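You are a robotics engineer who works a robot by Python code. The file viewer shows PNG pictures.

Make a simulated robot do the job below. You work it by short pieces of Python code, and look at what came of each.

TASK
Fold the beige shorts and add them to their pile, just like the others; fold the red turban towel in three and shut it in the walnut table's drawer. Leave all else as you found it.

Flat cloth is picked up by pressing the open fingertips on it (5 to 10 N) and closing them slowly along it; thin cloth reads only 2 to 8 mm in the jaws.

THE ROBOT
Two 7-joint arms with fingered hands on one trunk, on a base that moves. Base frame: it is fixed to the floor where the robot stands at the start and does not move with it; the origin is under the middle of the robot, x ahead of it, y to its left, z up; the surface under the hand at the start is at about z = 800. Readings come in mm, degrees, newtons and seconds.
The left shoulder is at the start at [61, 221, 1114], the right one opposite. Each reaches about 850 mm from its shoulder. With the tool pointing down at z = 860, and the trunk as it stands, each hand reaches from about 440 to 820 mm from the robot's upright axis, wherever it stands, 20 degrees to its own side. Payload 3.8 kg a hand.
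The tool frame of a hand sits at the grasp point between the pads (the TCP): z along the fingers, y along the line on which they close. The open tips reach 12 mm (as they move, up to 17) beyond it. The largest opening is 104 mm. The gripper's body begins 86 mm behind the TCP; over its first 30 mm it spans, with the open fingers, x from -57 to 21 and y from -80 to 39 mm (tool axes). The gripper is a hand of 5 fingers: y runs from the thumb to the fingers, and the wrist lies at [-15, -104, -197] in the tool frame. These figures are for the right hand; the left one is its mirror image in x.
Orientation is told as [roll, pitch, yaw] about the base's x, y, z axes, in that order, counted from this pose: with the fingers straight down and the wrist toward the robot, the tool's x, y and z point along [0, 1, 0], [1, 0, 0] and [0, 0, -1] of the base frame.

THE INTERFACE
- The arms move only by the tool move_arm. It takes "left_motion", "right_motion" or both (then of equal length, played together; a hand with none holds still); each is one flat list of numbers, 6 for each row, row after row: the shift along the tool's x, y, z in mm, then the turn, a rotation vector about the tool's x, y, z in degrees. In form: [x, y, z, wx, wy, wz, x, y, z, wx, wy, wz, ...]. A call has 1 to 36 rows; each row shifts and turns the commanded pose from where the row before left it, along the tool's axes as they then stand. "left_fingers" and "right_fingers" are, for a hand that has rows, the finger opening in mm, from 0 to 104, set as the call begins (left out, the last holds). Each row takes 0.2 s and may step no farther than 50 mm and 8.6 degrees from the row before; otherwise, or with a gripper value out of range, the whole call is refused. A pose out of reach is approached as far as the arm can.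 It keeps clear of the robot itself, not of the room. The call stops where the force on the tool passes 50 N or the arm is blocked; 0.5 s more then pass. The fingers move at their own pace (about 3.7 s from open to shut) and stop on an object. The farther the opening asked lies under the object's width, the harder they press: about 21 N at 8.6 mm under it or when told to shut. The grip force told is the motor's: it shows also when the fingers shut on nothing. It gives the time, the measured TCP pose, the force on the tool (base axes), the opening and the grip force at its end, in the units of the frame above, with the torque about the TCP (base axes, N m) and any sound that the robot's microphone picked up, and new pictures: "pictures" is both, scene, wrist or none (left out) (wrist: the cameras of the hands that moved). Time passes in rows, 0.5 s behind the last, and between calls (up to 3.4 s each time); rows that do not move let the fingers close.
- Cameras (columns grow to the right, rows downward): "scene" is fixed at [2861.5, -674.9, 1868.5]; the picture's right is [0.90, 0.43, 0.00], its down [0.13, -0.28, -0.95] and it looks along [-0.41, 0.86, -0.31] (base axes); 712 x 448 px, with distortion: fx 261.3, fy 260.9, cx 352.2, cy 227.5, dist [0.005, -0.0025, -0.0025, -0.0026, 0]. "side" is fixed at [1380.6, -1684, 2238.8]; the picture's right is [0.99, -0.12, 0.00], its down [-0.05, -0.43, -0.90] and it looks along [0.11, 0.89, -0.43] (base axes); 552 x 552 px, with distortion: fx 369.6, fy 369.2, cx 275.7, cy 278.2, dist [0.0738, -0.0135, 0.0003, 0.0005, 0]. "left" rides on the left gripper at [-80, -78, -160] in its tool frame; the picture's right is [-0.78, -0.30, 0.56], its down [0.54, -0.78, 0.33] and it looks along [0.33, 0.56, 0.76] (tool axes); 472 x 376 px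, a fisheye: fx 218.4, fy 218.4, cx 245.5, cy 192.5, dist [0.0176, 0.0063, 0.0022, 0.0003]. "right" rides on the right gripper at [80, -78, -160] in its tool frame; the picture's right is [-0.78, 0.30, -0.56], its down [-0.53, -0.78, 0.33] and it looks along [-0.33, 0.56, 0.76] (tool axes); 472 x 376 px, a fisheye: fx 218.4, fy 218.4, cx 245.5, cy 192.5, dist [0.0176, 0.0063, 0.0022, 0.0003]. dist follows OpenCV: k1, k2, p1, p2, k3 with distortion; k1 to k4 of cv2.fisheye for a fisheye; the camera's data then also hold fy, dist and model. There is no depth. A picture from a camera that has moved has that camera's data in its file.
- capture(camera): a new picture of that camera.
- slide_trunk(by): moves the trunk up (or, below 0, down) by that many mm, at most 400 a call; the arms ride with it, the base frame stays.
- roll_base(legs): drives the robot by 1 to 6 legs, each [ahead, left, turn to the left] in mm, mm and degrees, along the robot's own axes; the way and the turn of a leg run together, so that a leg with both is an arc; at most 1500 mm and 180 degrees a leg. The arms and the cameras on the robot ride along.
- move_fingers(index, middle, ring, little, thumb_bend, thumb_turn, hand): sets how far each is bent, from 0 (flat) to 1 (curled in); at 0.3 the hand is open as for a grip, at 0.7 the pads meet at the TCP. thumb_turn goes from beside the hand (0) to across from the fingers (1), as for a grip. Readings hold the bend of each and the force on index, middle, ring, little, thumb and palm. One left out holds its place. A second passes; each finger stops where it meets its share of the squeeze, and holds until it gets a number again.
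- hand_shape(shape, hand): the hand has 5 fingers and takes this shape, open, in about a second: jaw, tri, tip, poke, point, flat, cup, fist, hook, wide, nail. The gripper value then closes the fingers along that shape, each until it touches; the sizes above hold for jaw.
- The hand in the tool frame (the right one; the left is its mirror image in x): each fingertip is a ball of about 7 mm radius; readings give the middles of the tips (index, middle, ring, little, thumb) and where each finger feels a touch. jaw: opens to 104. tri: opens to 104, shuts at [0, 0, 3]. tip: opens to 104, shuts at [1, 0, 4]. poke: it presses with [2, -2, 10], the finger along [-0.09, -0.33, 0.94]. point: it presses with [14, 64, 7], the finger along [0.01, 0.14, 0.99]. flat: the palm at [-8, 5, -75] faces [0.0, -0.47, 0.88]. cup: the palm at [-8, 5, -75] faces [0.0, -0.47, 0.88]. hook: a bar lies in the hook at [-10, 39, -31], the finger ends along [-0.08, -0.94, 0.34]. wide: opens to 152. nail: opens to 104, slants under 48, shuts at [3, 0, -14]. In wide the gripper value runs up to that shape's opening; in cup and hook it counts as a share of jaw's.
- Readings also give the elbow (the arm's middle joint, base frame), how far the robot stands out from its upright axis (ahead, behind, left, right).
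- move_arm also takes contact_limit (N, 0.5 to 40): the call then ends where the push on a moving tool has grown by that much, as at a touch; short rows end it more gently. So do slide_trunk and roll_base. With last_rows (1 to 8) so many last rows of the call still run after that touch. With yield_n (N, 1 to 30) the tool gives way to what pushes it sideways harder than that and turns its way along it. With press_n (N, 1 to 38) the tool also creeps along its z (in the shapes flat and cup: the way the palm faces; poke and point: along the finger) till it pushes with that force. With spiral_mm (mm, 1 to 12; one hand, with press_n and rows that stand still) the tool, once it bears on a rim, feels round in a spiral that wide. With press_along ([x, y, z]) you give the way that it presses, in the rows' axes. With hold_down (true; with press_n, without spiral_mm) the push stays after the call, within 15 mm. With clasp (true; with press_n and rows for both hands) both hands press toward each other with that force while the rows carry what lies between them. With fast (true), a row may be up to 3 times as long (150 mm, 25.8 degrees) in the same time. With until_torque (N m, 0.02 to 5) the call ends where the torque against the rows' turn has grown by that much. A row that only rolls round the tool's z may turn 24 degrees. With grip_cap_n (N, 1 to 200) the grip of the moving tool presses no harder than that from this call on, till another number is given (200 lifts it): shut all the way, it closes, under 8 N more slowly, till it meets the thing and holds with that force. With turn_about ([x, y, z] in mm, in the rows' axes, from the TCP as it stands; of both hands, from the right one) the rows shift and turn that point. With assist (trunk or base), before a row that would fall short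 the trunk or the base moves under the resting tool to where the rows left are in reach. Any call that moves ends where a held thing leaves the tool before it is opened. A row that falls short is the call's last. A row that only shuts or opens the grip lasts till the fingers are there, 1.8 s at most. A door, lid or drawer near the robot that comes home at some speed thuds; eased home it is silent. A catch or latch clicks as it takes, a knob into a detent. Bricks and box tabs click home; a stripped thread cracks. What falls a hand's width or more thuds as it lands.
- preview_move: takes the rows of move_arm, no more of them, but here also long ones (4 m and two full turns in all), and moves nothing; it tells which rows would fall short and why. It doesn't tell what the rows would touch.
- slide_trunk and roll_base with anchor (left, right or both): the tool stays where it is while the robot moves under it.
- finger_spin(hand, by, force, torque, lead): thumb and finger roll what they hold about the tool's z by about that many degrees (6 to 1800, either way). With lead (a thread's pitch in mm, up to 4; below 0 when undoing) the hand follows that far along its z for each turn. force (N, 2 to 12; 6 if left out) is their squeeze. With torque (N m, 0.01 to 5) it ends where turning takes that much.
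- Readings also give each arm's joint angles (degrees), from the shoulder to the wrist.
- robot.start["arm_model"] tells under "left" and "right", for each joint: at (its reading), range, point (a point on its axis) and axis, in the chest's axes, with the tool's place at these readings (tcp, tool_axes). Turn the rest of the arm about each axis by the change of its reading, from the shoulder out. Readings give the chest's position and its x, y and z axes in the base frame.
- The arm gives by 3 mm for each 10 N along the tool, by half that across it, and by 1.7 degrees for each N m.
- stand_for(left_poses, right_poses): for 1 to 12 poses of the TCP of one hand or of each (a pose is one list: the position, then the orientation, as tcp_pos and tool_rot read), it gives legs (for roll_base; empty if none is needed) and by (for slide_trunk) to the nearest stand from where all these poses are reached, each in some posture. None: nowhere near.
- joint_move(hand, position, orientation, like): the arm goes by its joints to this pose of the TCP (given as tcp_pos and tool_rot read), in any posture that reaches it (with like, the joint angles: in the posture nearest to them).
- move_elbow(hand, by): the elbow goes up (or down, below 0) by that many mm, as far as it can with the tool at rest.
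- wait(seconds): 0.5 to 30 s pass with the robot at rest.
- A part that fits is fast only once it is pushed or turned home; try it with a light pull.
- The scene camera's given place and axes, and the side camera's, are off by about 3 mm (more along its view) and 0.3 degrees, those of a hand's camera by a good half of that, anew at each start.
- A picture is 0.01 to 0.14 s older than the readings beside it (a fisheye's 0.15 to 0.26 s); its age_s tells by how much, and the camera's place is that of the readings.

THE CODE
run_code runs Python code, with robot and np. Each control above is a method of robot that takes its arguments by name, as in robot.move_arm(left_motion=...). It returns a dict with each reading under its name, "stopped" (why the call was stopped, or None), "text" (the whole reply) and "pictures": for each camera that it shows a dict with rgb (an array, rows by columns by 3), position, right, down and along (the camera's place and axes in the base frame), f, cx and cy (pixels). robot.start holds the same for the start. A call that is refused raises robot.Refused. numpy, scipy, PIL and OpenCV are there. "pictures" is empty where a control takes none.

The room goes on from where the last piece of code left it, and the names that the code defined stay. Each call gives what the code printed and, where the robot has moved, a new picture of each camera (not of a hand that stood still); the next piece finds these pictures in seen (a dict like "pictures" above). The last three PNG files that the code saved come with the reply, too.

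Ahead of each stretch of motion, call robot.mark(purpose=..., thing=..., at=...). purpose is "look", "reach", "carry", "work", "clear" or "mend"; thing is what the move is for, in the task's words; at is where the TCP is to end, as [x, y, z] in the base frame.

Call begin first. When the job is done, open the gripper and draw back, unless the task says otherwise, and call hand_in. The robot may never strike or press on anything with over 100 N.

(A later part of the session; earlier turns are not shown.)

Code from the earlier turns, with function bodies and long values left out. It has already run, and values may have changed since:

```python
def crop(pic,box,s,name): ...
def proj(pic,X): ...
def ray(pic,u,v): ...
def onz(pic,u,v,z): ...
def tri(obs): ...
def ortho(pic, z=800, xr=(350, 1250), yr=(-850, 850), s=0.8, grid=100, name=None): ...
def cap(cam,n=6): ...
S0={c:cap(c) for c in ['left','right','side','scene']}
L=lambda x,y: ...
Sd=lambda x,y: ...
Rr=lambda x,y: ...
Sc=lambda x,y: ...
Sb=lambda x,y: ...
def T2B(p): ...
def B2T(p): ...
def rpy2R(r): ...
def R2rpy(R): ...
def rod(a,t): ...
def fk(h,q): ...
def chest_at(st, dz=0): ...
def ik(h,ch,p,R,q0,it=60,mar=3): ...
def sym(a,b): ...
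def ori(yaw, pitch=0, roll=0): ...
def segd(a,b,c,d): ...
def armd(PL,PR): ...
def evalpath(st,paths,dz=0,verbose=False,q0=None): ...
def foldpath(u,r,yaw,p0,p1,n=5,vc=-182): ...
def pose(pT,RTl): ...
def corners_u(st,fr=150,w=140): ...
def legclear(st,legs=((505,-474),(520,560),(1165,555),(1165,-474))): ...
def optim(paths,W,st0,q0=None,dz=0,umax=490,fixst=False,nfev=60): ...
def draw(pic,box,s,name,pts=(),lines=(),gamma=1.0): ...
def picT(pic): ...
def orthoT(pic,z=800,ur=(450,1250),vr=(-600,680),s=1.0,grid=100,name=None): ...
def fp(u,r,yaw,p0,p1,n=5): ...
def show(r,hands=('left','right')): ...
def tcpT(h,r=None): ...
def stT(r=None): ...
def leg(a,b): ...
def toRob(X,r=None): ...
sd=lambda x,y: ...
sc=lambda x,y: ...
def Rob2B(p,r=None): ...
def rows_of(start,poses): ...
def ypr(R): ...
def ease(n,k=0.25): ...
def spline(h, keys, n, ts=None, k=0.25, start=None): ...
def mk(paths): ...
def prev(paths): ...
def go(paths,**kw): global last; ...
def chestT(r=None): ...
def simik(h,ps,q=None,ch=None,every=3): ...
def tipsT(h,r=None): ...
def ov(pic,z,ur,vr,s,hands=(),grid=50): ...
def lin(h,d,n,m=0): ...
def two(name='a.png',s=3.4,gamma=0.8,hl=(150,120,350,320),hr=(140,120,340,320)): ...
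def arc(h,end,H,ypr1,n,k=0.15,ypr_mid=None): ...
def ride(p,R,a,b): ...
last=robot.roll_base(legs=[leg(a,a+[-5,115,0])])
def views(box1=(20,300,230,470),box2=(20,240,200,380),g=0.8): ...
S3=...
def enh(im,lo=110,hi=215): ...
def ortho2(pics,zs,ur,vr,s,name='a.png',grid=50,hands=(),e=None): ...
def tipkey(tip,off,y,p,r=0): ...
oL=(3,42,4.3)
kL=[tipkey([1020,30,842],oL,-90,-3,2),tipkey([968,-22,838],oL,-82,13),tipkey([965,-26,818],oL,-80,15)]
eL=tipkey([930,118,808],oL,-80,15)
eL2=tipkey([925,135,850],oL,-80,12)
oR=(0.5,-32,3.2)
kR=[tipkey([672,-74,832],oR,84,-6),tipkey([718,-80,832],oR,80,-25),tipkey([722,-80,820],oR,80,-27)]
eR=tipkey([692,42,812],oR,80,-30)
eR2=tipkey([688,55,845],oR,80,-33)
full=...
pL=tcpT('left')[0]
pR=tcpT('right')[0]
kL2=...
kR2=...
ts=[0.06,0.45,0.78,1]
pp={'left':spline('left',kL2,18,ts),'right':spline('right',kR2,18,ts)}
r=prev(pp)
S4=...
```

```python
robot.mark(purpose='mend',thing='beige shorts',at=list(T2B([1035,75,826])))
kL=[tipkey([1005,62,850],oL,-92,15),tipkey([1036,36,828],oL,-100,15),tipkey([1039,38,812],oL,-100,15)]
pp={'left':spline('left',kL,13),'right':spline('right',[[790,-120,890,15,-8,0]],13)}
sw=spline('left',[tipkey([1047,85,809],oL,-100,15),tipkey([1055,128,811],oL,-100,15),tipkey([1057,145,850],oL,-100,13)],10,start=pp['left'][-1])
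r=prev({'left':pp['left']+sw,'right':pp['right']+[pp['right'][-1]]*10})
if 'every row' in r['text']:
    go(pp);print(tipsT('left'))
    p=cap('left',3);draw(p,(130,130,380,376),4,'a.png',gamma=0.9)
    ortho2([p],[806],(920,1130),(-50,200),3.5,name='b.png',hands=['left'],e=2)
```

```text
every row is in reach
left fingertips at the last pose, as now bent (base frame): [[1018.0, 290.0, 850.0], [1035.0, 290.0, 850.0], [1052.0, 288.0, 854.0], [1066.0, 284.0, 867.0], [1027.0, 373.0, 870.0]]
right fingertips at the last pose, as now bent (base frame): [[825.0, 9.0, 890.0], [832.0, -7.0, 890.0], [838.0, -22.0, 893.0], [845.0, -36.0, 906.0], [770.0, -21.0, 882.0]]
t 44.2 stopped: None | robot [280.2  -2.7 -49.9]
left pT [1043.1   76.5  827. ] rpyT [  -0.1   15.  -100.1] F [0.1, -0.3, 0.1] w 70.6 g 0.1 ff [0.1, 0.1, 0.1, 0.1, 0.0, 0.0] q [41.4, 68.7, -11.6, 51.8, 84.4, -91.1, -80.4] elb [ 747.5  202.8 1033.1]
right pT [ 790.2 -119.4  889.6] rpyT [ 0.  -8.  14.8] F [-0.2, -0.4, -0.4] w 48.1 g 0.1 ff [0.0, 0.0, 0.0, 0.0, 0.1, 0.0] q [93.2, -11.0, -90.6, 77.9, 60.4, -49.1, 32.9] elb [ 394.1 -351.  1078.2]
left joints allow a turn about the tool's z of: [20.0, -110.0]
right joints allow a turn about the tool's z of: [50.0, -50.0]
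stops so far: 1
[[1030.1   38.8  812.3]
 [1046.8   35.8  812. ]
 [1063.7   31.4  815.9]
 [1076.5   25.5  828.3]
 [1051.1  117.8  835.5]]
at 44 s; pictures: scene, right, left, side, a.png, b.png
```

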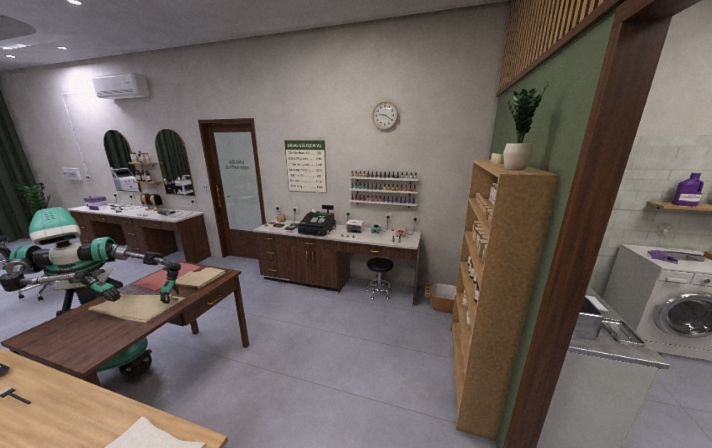

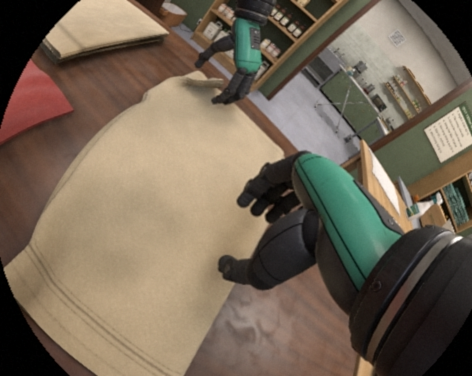

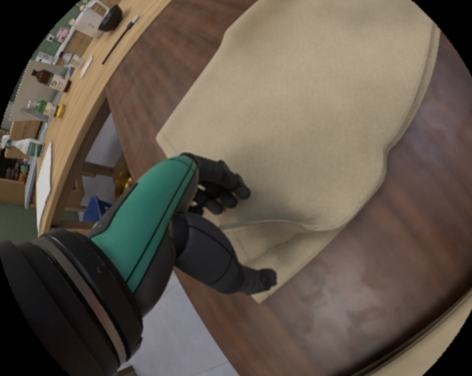

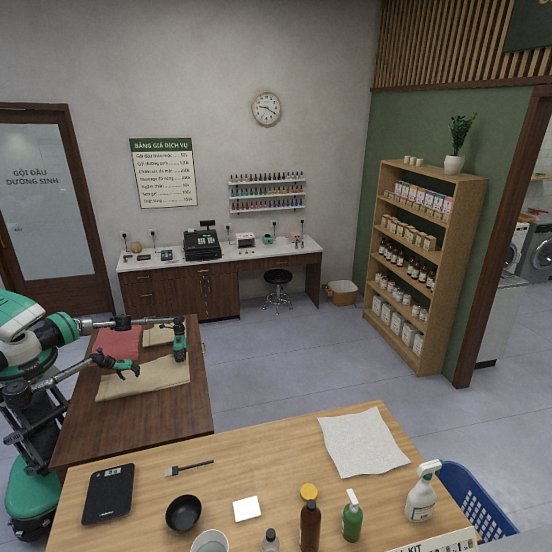

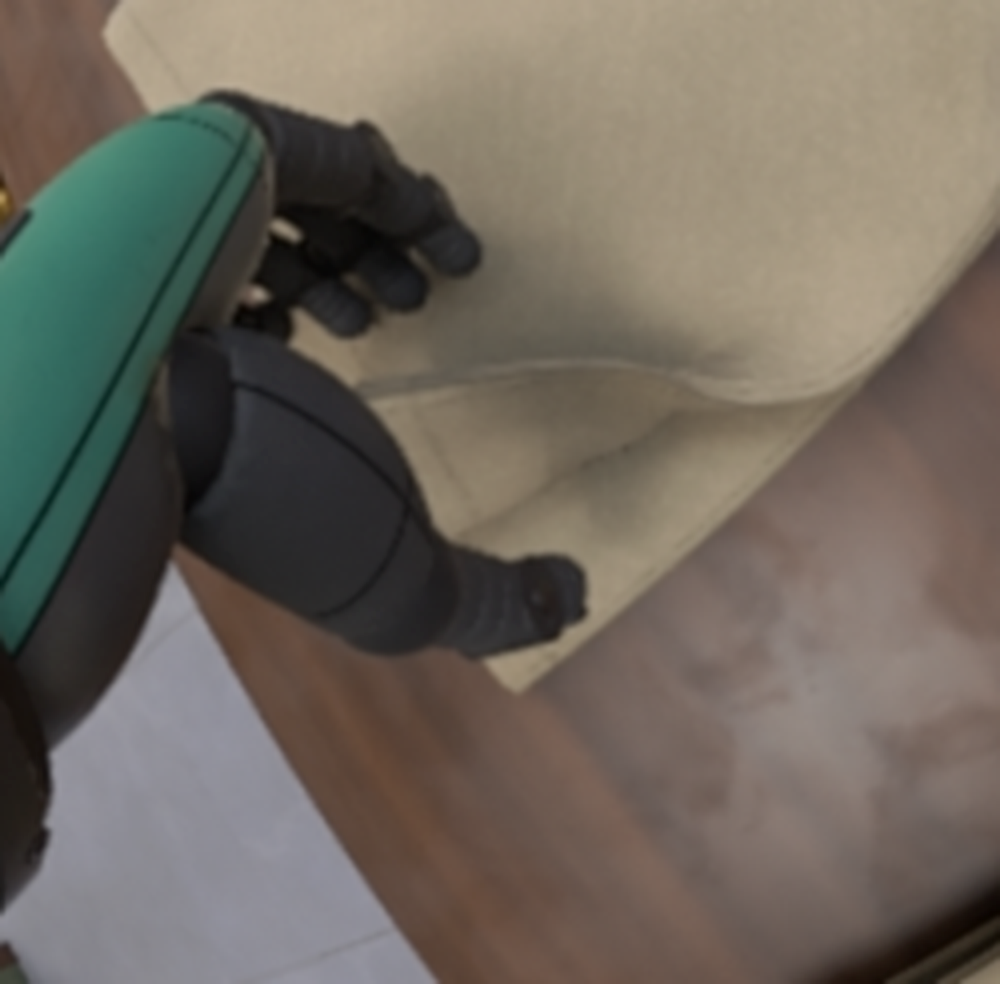

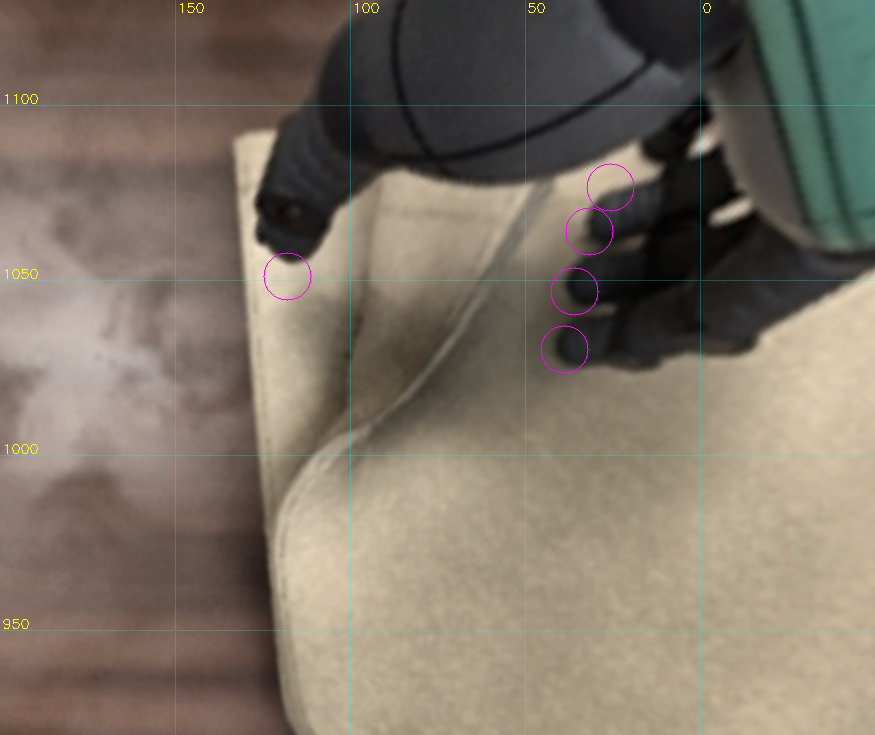

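```python
robot.mark(purpose='mend',thing='beige shorts',at=list(T2B([1058,185,866])))
sw=spline('left',[tipkey([1042,48,808.5],oL,-100,15),tipkey([1051,92,808.5],oL,-100,15),tipkey([1058,132,810.5],oL,-100,15),tipkey([1057,146,852],oL,-98,13)],14,[0.1,0.42,0.75,1])
go({'left':sw});s,t=views((60,320,210,430),(60,270,200,350))
p=cap('right',4);ortho2([p],[803],(580,1130),(-220,160),1.7,name='c.png',e=2)
```

```text
t 47.4 stopped: None | robot [280.1  -2.7 -49.9]
left pT [1059.3  186.   865.9] rpyT [  0.   12.9 -98.2] F [-0.1, -0.3, 0.1] w 70.7 g 0.0 ff [0.1, 0.1, 0.0, 0.1, 0.0, 0.1] q [55.4, 72.6, -12.9, 30.7, 79.0, -99.2, -97.3] elb [ 755.7  203.8 1068.1]
left joints allow a turn about the tool's z of: [0.0, 0.0]
stops so far: 1
at 47 s; pictures: scene, left, side, a.png, b.png, c.png
```

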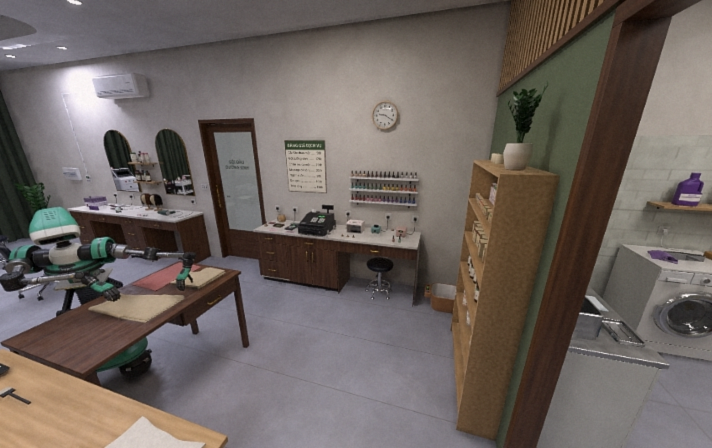

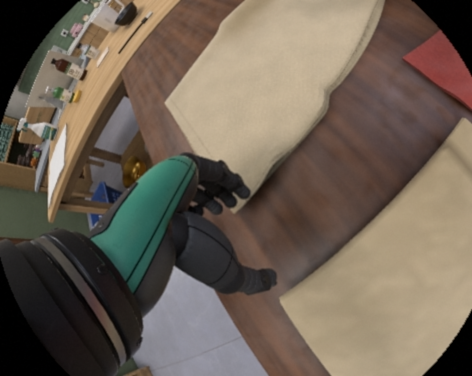

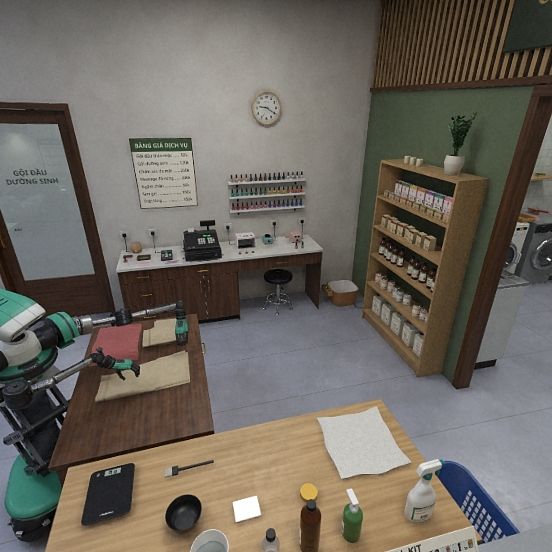

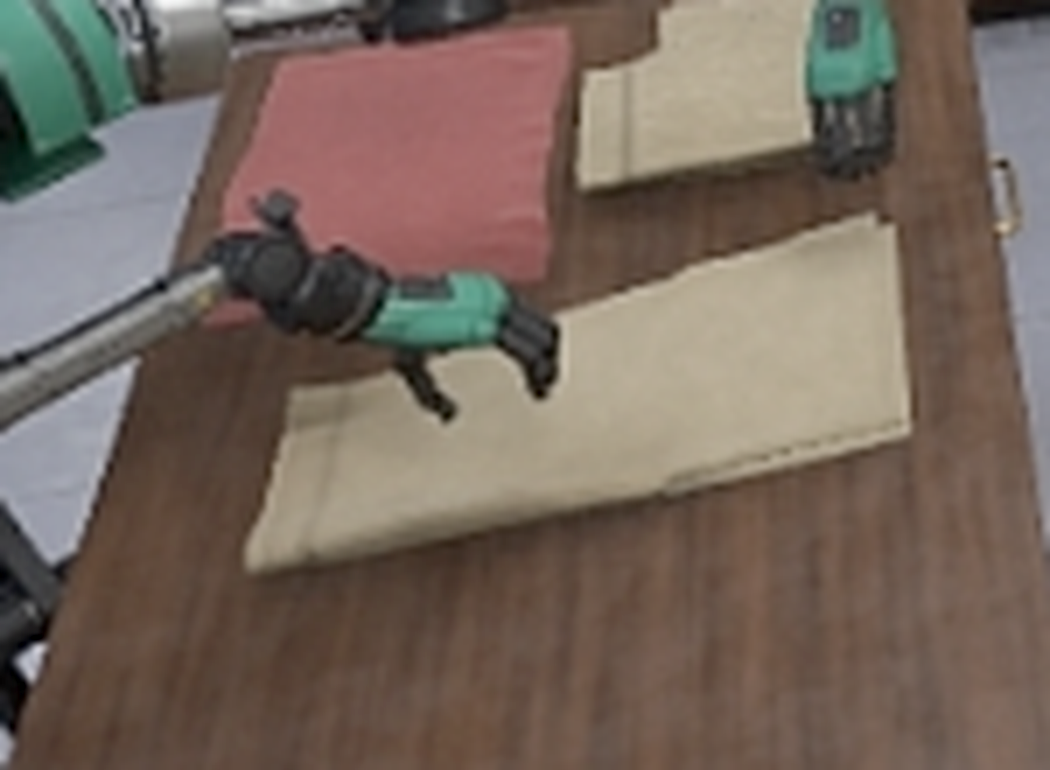

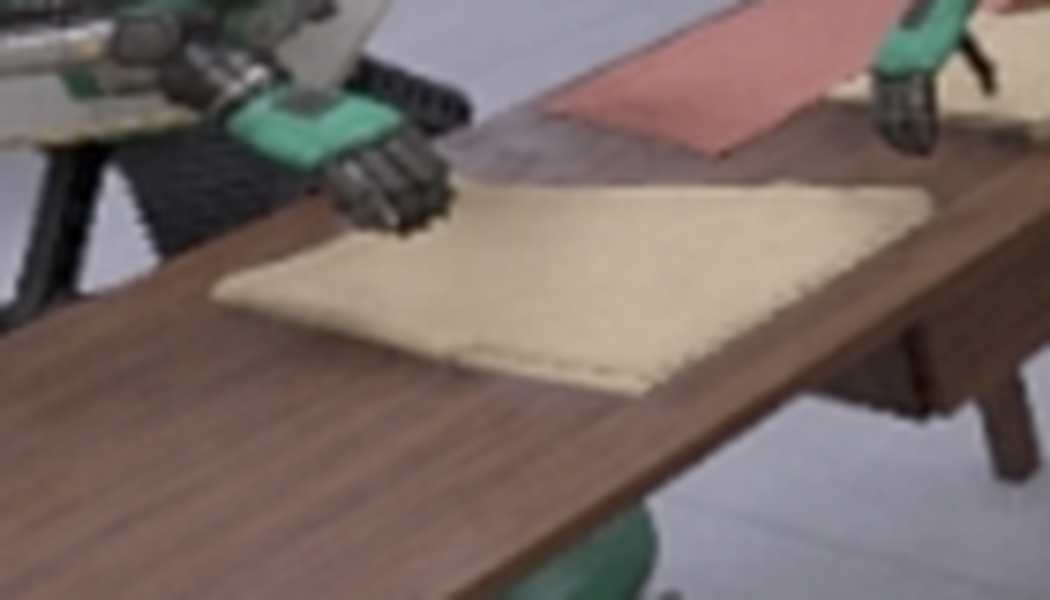

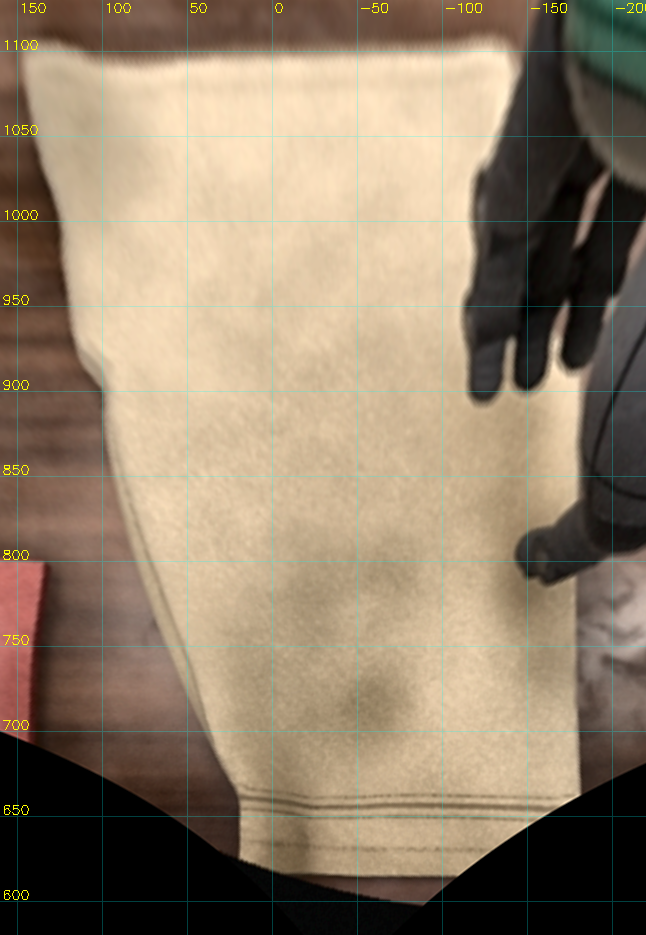

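```python
S5={'left':cap('left',4),'right':p}
ortho2([S4['left'],S5['left'],S5['right']],[824,824,824],(770,1130),(190,590),1.25,name='a.png',e=2)
ortho2([S0['left'],S0['side'],S3['right']],[824,818,824],(770,1130),(190,590),1.25,name='b.png',e=2)
draw(S5['right'],(30,0,190,80),7,'c.png',gamma=0.6)
```

```text
at 47 s; pictures: a.png, b.png, c.png
```

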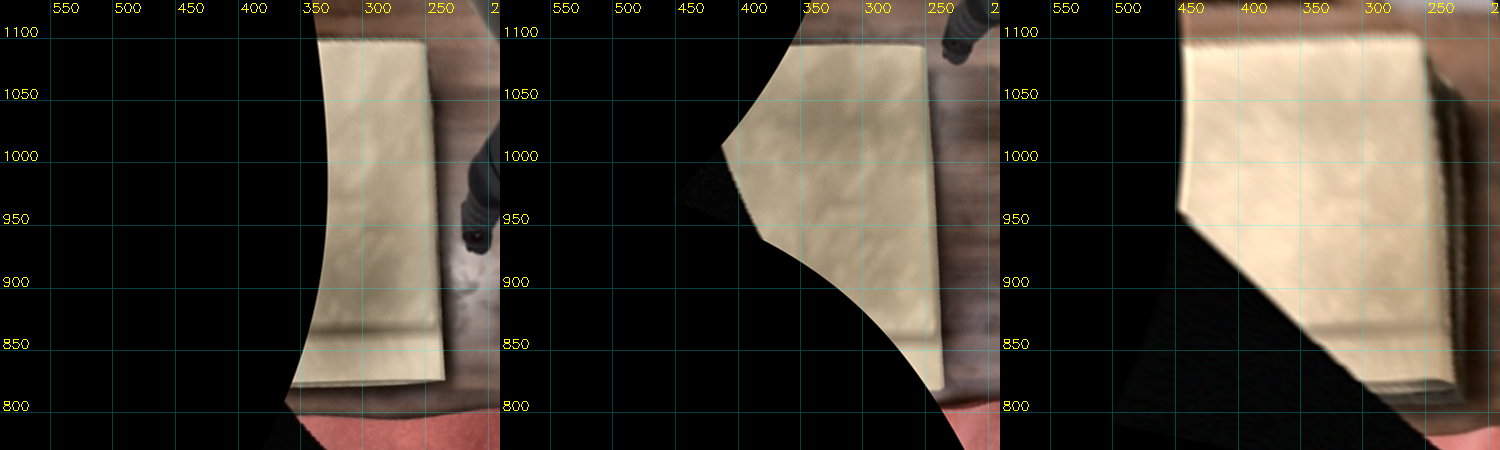

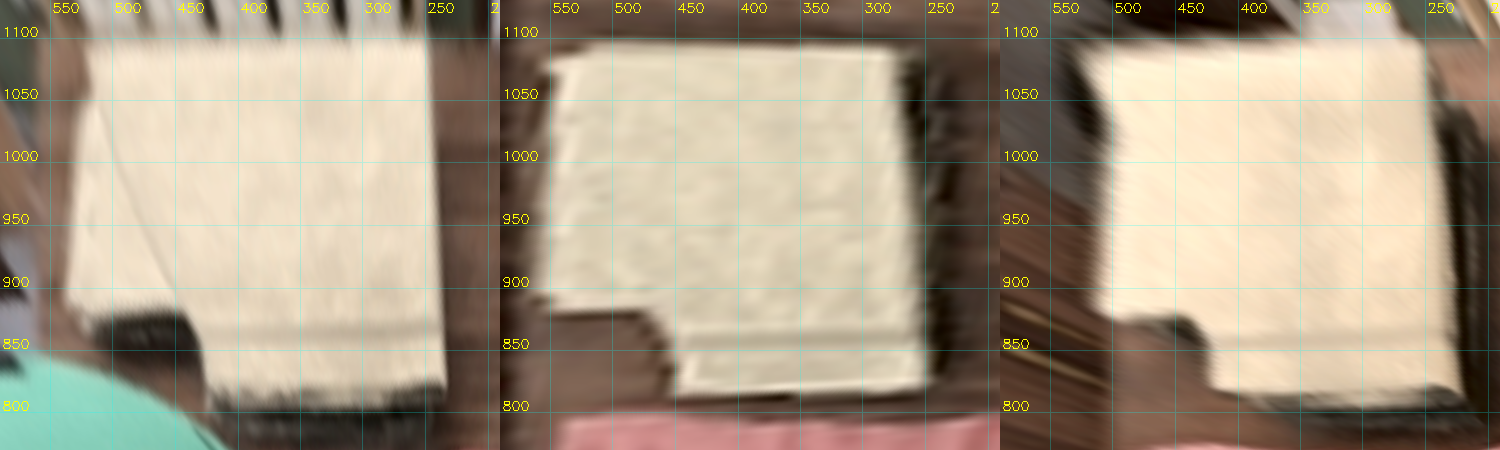

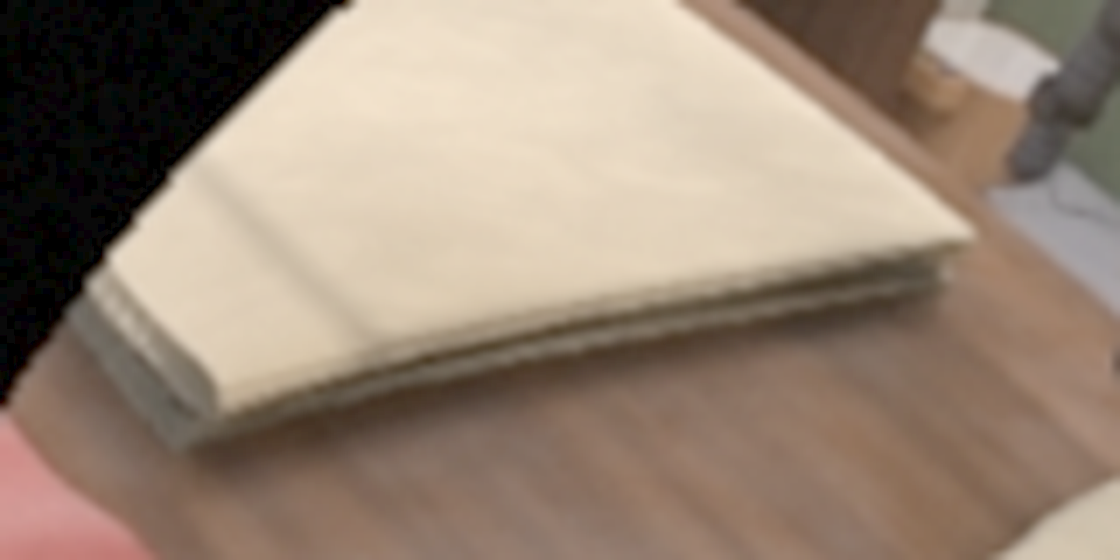

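```python
def K(*a): 
    a=list(a)+[0]*(6-len(a));return (np.array(a[:3],float),ori(*a[3:]))
hov={'left':spline('left',[[880,85,890,-20,0,-8]],12)}
prev(hov);qL,_=simik('left',hov['left'],every=0);qR=np.array(last['right_joint angles'])
A=stT();B1=np.array([272,70,0.]);B2=np.array([322,222,8.])
for s_ in np.linspace(0,2,9):
    st_=A+(B1-A)*s_ if s_<=1 else B1+(B2-B1)*(s_-1)
    qL,wl=simik('left',[hov['left'][-1]],qL,chest_at(st_),0);qR,wr=simik('right',[tcpT('right')],qR,chest_at(st_),0)
    print(st_,np.round(qL),round(wl,1),np.round(qR),round(wr,1),round(legclear(st_)))
ch=chest_at(B2)
for h,q,ks in (('left',qL,[K(892,62,812,-6,0,-8),K(890,100,950,-6,0,-8),K(860,200,1085,-6,-10,-8),K(825,350,1090,-4,-10,-8),K(815,483,1085,-4,-10,-8),K(930,488,960,-4,-5,-8),K(1048,493,848,-4,0,-8),K(1075,495,870,-4,-10,-8)]),
               ('right',qR,[K(892,-122,812,6,0,8),K(890,-84,950,6,0,8),K(860,16,1085,6,-10,8),K(830,166,1090,8,-10,8),K(823,299,1085,8,-10,8),K(938,304,960,8,-5,8),K(1056,309,848,8,0,8),K(1083,311,870,8,-10,8)])):
    simik(h,ks,q,ch,1)
```

```text
every row is in reach
left fingertips at the last pose, as now bent (base frame): [[900.0, 191.0, 886.0], [905.0, 208.0, 884.0], [907.0, 225.0, 885.0], [911.0, 240.0, 896.0], [818.0, 215.0, 886.0]]
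[280.1  -2.7 -49.9] [-26.  34.  63. 130.  56. -84.  18.] 0.0 [ 93. -11. -90.  77.  61. -49.  32.] 0.1 229
[278.1  15.5 -37.4] [-13.  55.  36. 125.  55. -78.  31.] 0.1 [ 94.   7. -90.  90.  56. -52.  40.] 0.0 227
[276.1  33.6 -24.9] [ 34.  66. -19. 116.  55. -71.  41.] 0.0 [ 94.  27. -90. 102.  53. -54.  47.] 0.0 212
[274.   51.8 -12.5] [ 55.  41. -36. 104.  46. -79.  34.] 0.1 [ 93.  48. -89. 114.  50. -55.  51.] 0.0 215
[272.  70.   0.] [ 65.  21. -47.  89.  43. -77.  29.] 0.1 [ 92.  70. -88. 125.  50. -54.  52.] 0.0 193
[284.5 108.    2. ] [ 67.  14. -51.  86.  40. -78.  33.] 0.0 [ 91.  82. -88. 128.  53. -50.  47.] 0.0 151
[297. 146.   4.] [ 69.   7. -54.  83.  38. -77.  36.] 0.0 [ 90.  93. -88. 130.  58. -45.  40.] 0.0 111
[309.5 184.    6. ] [ 71.  -0. -58.  79.  36. -77.  38.] 0.0 [ 89. 103. -88. 131.  65. -40.  30.] 0.0 72
[322. 222.   8.] [ 72.  -8. -61.  73.  34. -76.  41.] 0.1 [ 88. 113. -88. 130.  74. -35.  18.] 0.1 34
left 0 [892.  62. 812.] q [ 68. -15. -67.  61.  22. -70.  57.] e 0.1 elb [600. 381. 978.]
left 1 [890. 100. 950.] q [ 78. -10. -59.  74.  30. -86.  54.] e 0.1 elb [ 625.  411. 1022.]
left 2 [ 860.  200. 1085.] q [ 84.   5. -49.  99.  36. -99.  52.] e 0.2 elb [ 631.  493. 1049.]
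left 3 [ 825.  350. 1090.] q [  76.   27.  -35.  117.   47. -102.   46.] e 0.1 elb [ 582.  602. 1024.]
left 4 [ 815.  483. 1085.] q [ 65.  46. -20. 118.  60. -95.  33.] e 0.1 elb [ 507.  675. 1016.]
left 5 [930. 488. 960.] q [ 64.  36. -32.  92.  50. -79.  21.] e 0.1 elb [538. 633. 988.]
left 6 [1048.  493.  848.] q [ 79.  13. -39.  34.  50. -59.  -2.] e 0.1 elb [ 618.  532. 1032.]
left 7 [1075.  495.  870.] q [ 78.  14. -37.  38.  50. -50.  -3.] e 0.1 elb [ 613.  539. 1025.]
right 0 [ 892. -122.  812.] q [ 85.  87. -92. 102.  79. -36.  24.] e 0.1 elb [ 492. -271. 1101.]
right 1 [890. -84. 950.] q [ 96.  88. -81. 109.  82. -58.  28.] e 0.0 elb [ 491. -272. 1115.]
right 2 [ 860.   16. 1085.] q [107.  81. -71. 122.  77. -72.  47.] e 0.0 elb [ 520. -262. 1132.]
right 3 [ 830.  166. 1090.] q [110.  57. -72. 125.  68. -83.  69.] e 0.1 elb [ 617. -194. 1152.]
right 4 [ 823.  299. 1085.] q [112.  31. -77. 113.  61. -89.  82.] e 0.1 elb [ 682.  -80. 1174.]
right 5 [938. 304. 960.] q [100.  27. -85.  91.  54. -71.  71.] e 0.1 elb [ 696.  -57. 1117.]
right 6 [1056.  309.  848.] q [ 92.   5. -86.  40.  63. -52.  44.] e 0.2 elb [ 697.   54. 1071.]
right 7 [1083.  311.  870.] q [ 92.   7. -88.  43.  55. -45.  52.] e 0.0 elb [ 699.   44. 1074.]
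at 47 s; pictures: scene, side
```

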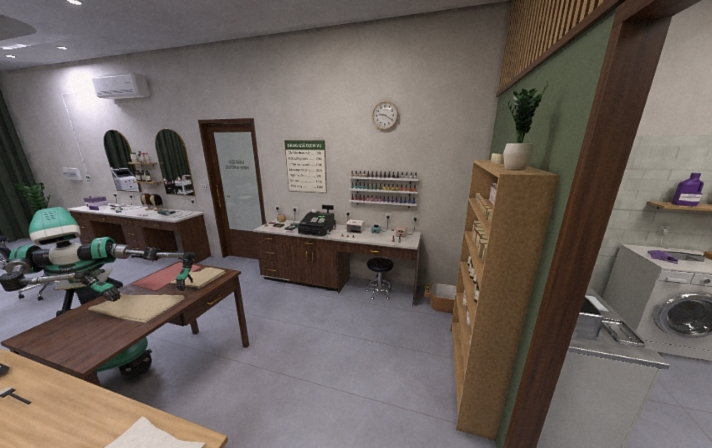

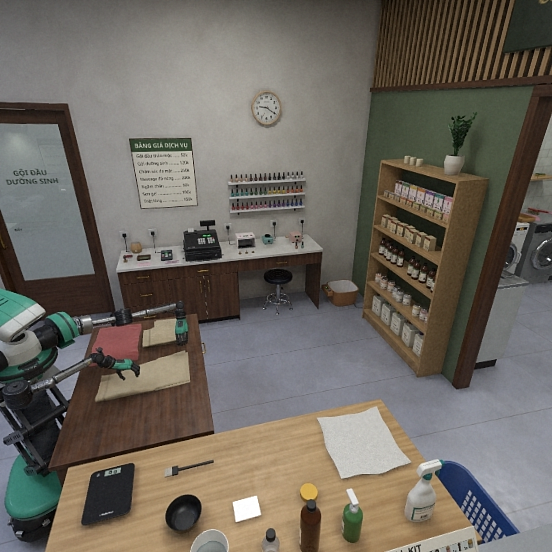

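```python
robot.mark(purpose='reach',thing='beige shorts',at=list(T2B([880,85,890])))
go(hov,left_fingers=66)
A=stT();B1=np.array([270,65,0.]);B2=np.array([318,210,7.])
last=robot.roll_base(legs=[leg(A,B1),leg(B1,B2)],anchor='both');show(last)
views();
```

```text
t 50.7 stopped: None | robot [280.2  -2.7 -49.9]
left pT [880.8  84.1 889.7] rpyT [ -8.   -0.4 -19.8] F [0.2, 0.2, 0.0] w 66.3 g 0.1 ff [0.1, 0.0, 0.0, 0.1, 0.1, 0.1] q [-27.5, 34.3, 63.4, 130.3, 56.9, -83.1, 18.4] elb [547.6 310.8 926.1]
left joints allow a turn about the tool's z of: [160.0, -100.0]
stops so far: 1
t 53.5 stopped: None | robot [280.8  17.7 -34.4]
left pT [881.1  86.2 889.4] rpyT [ -7.8   0.1 -19.7] F [-0.1, 0.2, 0.0] w 66.4 g 0.1 ff [0.0, 0.0, 0.1, 0.1, 0.0, 0.0] q [-10.5, 61.1, 29.3, 125.2, 55.6, -74.7, 36.0] elb [588.6 396.  983.9]
right pT [ 790.2 -119.   889.8] rpyT [ 0.2 -8.  14.8] F [0.0, -0.4, -0.3] w 48.1 g 0.1 ff [0.0, 0.0, 0.0, 0.1, 0.0, 0.1] q [94.5, 13.0, -90.7, 95.4, 54.9, -52.5, 43.8] elb [ 426.6 -392.2 1082. ]
stops so far: 1
cut short: leg 1
at 54 s; pictures: scene, left, side, a.png, b.png
```

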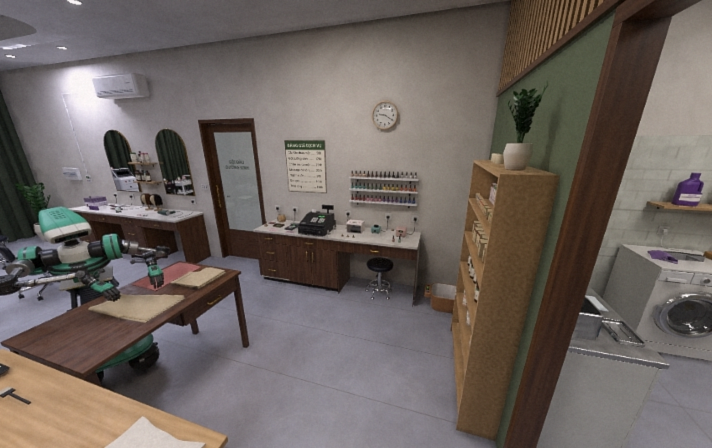

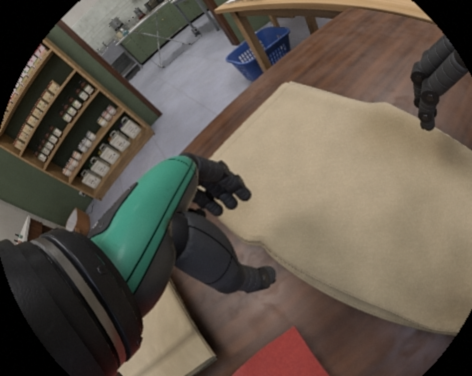

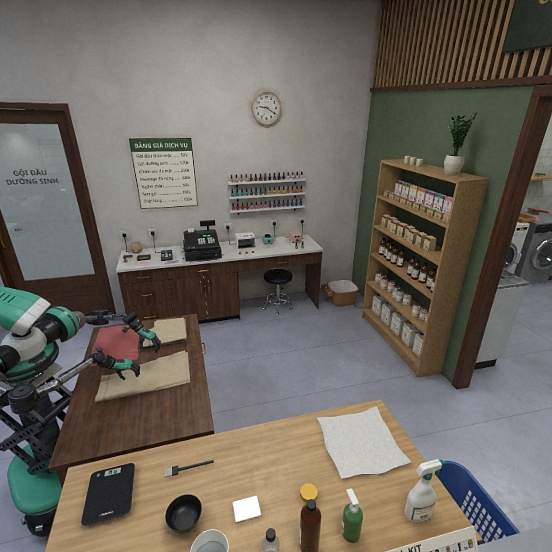

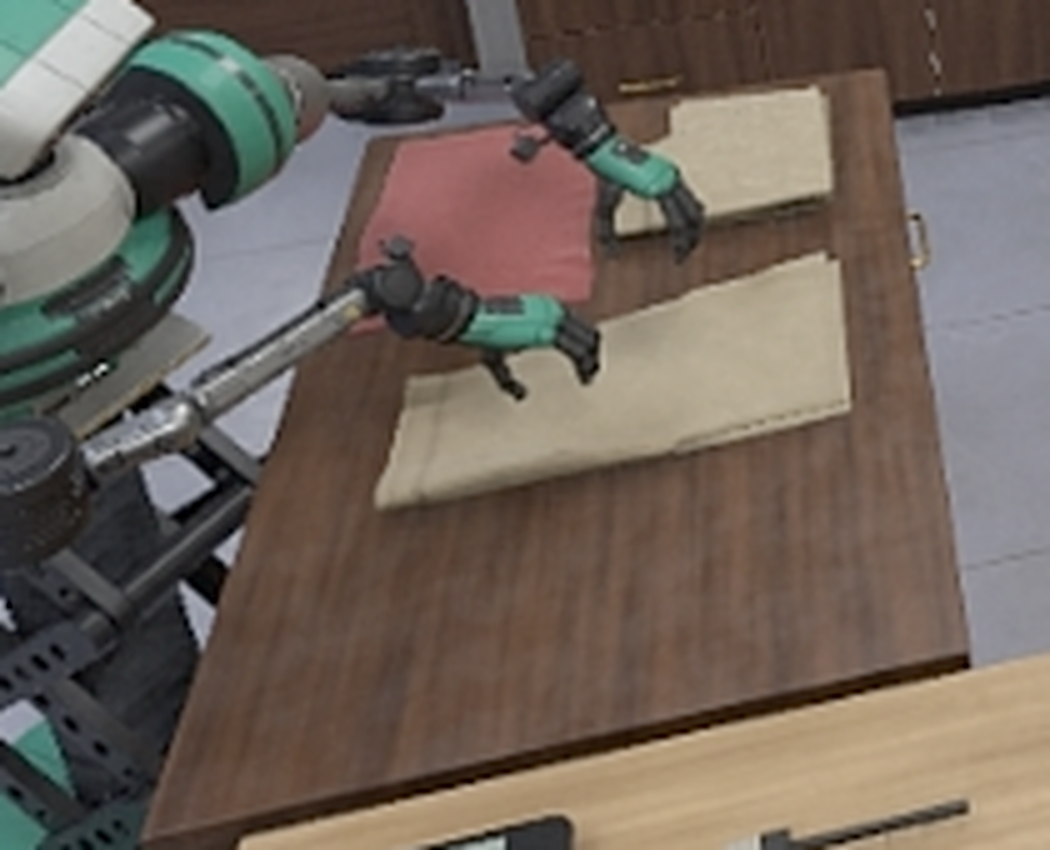

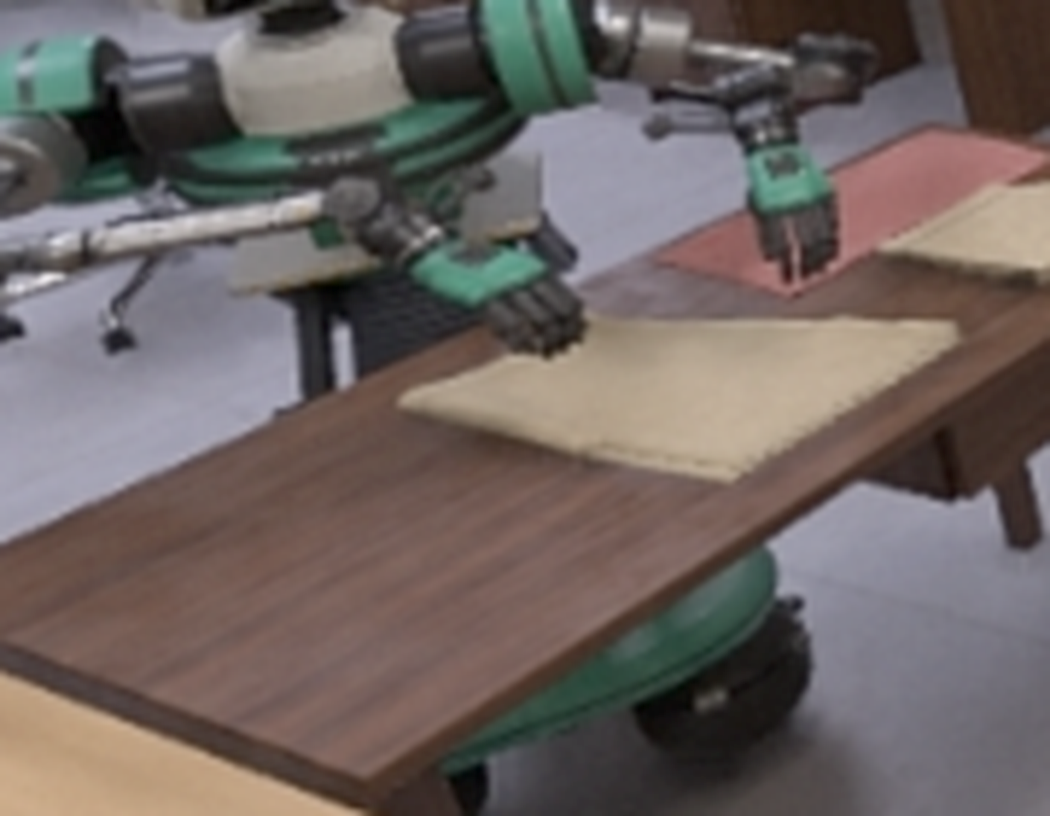

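```python
print(last['text'][-300:])
A=stT();B1=np.array([274,75,0.])
last=robot.roll_base(legs=[leg(A,B1),leg(B1,B2)],anchor='both');show(last)
```

```text
, 1082.0]
trunk travel left (down, up): [-194.0, 262.0]
robot x, y, heading: [275.6, 56.6, -26.4]
stands out: [560.0, 380.0, 560.0, 350.0]
chest position: [297.6, 48.2, 1119.7]
chest axes: [[0.8811, -0.4372, -0.1803], [0.4445, 0.8958, 0.0], [0.1615, -0.0801, 0.9836]]
stops so far: 1
cut short: leg 1
t 62.9 stopped: None | robot [319.5 210.7   7.2]
left pT [880.7  85.3 889.9] rpyT [ -7.9  -0.3 -19.7] F [-0.1, -0.2, -0.1] w 66.4 g 0.1 ff [0.0, 0.0, 0.0, 0.1, 0.0, 0.0] q [69.2, -6.8, -57.3, 76.2, 30.8, -78.0, 39.0] elb [610.4 412.  978.1]
right pT [ 789.2 -119.6  890.1] rpyT [ 0.4 -8.1 15. ] F [0.3, -0.4, -0.4] w 48.1 g 0.0 ff [0.2, 0.1, 0.0, 0.0, 0.0, 0.0] q [90.7, 111.6, -90.3, 131.2, 72.7, -37.0, 20.0] elb [ 365.1 -290.5 1125.9]
stops so far: 1
at 63 s; pictures: scene, side
```

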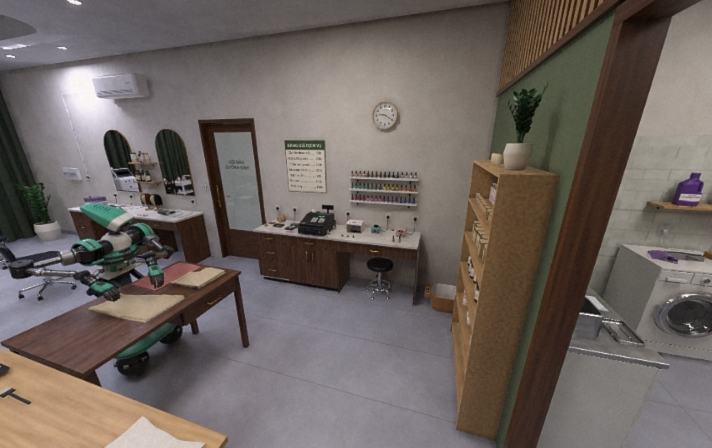

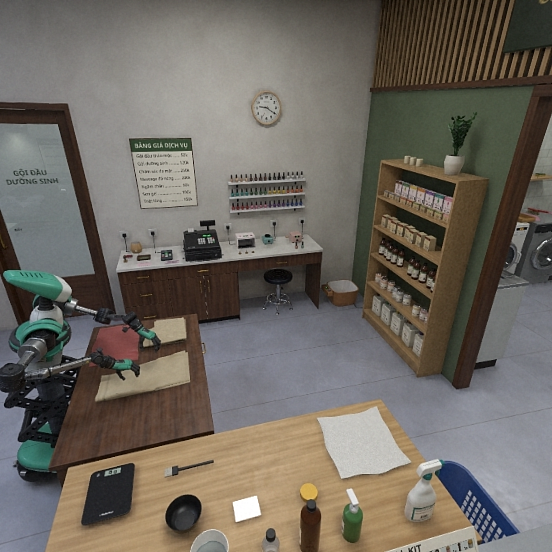

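```python
kl=[[892,62,832,-6,0,-8],[892,62,815,-6,0,-8],[890,100,950,-6,0,-8],[860,200,1085,-6,-10,-8],[825,350,1090,-4,-10,-8],[815,483,1085,-4,-10,-8],[930,488,960,-4,-5,-8],[1048,493,848,-4,0,-8],[1075,495,870,-4,-10,-8]]
kr=[[892,-122,835,6,0,8],[892,-122,815,6,0,8],[890,-84,950,6,0,8],[860,16,1085,6,-10,8],[830,166,1090,8,-10,8],[823,299,1085,8,-10,8],[938,304,960,8,-5,8],[1056,309,848,8,0,8],[1083,311,870,8,-10,8]]
r=robot.preview_move(left_motion=list(rows_of(tcpT('left'),[K(*k) for k in kl]).ravel()),right_motion=list(rows_of(tcpT('right'),[K(*k) for k in kr]).ravel()));print(r['text'])
if 'every row' in r['text']:
    robot.mark(purpose='reach',thing='beige shorts',at=list(T2B([892,62,832])))
    go({'left':spline('left',[kl[0]],8),'right':spline('right',[[865,-121,868,9,-2,5],kr[0]],8)},left_fingers=66,right_fingers=66)
    S6={c:cap(c,3) for c in ['left','right']}
    ortho2([S6['left'],S6['right']],[803,803],(720,1120),(-230,170),1.7,name='a.png',hands=['left','right'])
```

```text
every row is in reach
left fingertips at the last pose, as now bent (base frame): [[1036.0, 636.0, 874.0], [1036.0, 653.0, 872.0], [1035.0, 671.0, 873.0], [1030.0, 685.0, 882.0], [956.0, 637.0, 860.0]]
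right fingertips at the last pose, as now bent (base frame): [[1057.0, 474.0, 872.0], [1062.0, 458.0, 870.0], [1067.0, 442.0, 871.0], [1073.0, 425.0, 882.0], [999.0, 451.0, 862.0]]
t 65.6 stopped: None | robot [319.5 210.7   7.2]
left pT [892.2  62.2 831.9] rpyT [-7.8 -0.1 -6.2] F [-0.1, 0.0, 0.1] w 66.4 g 0.1 ff [0.0, 0.0, 0.1, 0.1, 0.0, 0.1] q [76.0, -9.8, -74.5, 65.5, 31.8, -70.8, 62.5] elb [ 619.9  394.6 1002.9]
right pT [ 892.9 -122.4  835.8] rpyT [7.7 0.1 6.1] F [0.3, -0.3, -0.2] w 64.4 g 0.0 ff [0.0, 0.0, 0.0, 0.0, 0.0, 0.0] q [88.6, 86.5, -91.2, 103.5, 78.1, -40.6, 25.7] elb [ 490.5 -282.  1101.9]
left joints allow a turn about the tool's z of: [80.0, -30.0]
right joints allow a turn about the tool's z of: [170.0, -160.0]
stops so far: 1
at 66 s; pictures: scene, right, left, side, a.png
```

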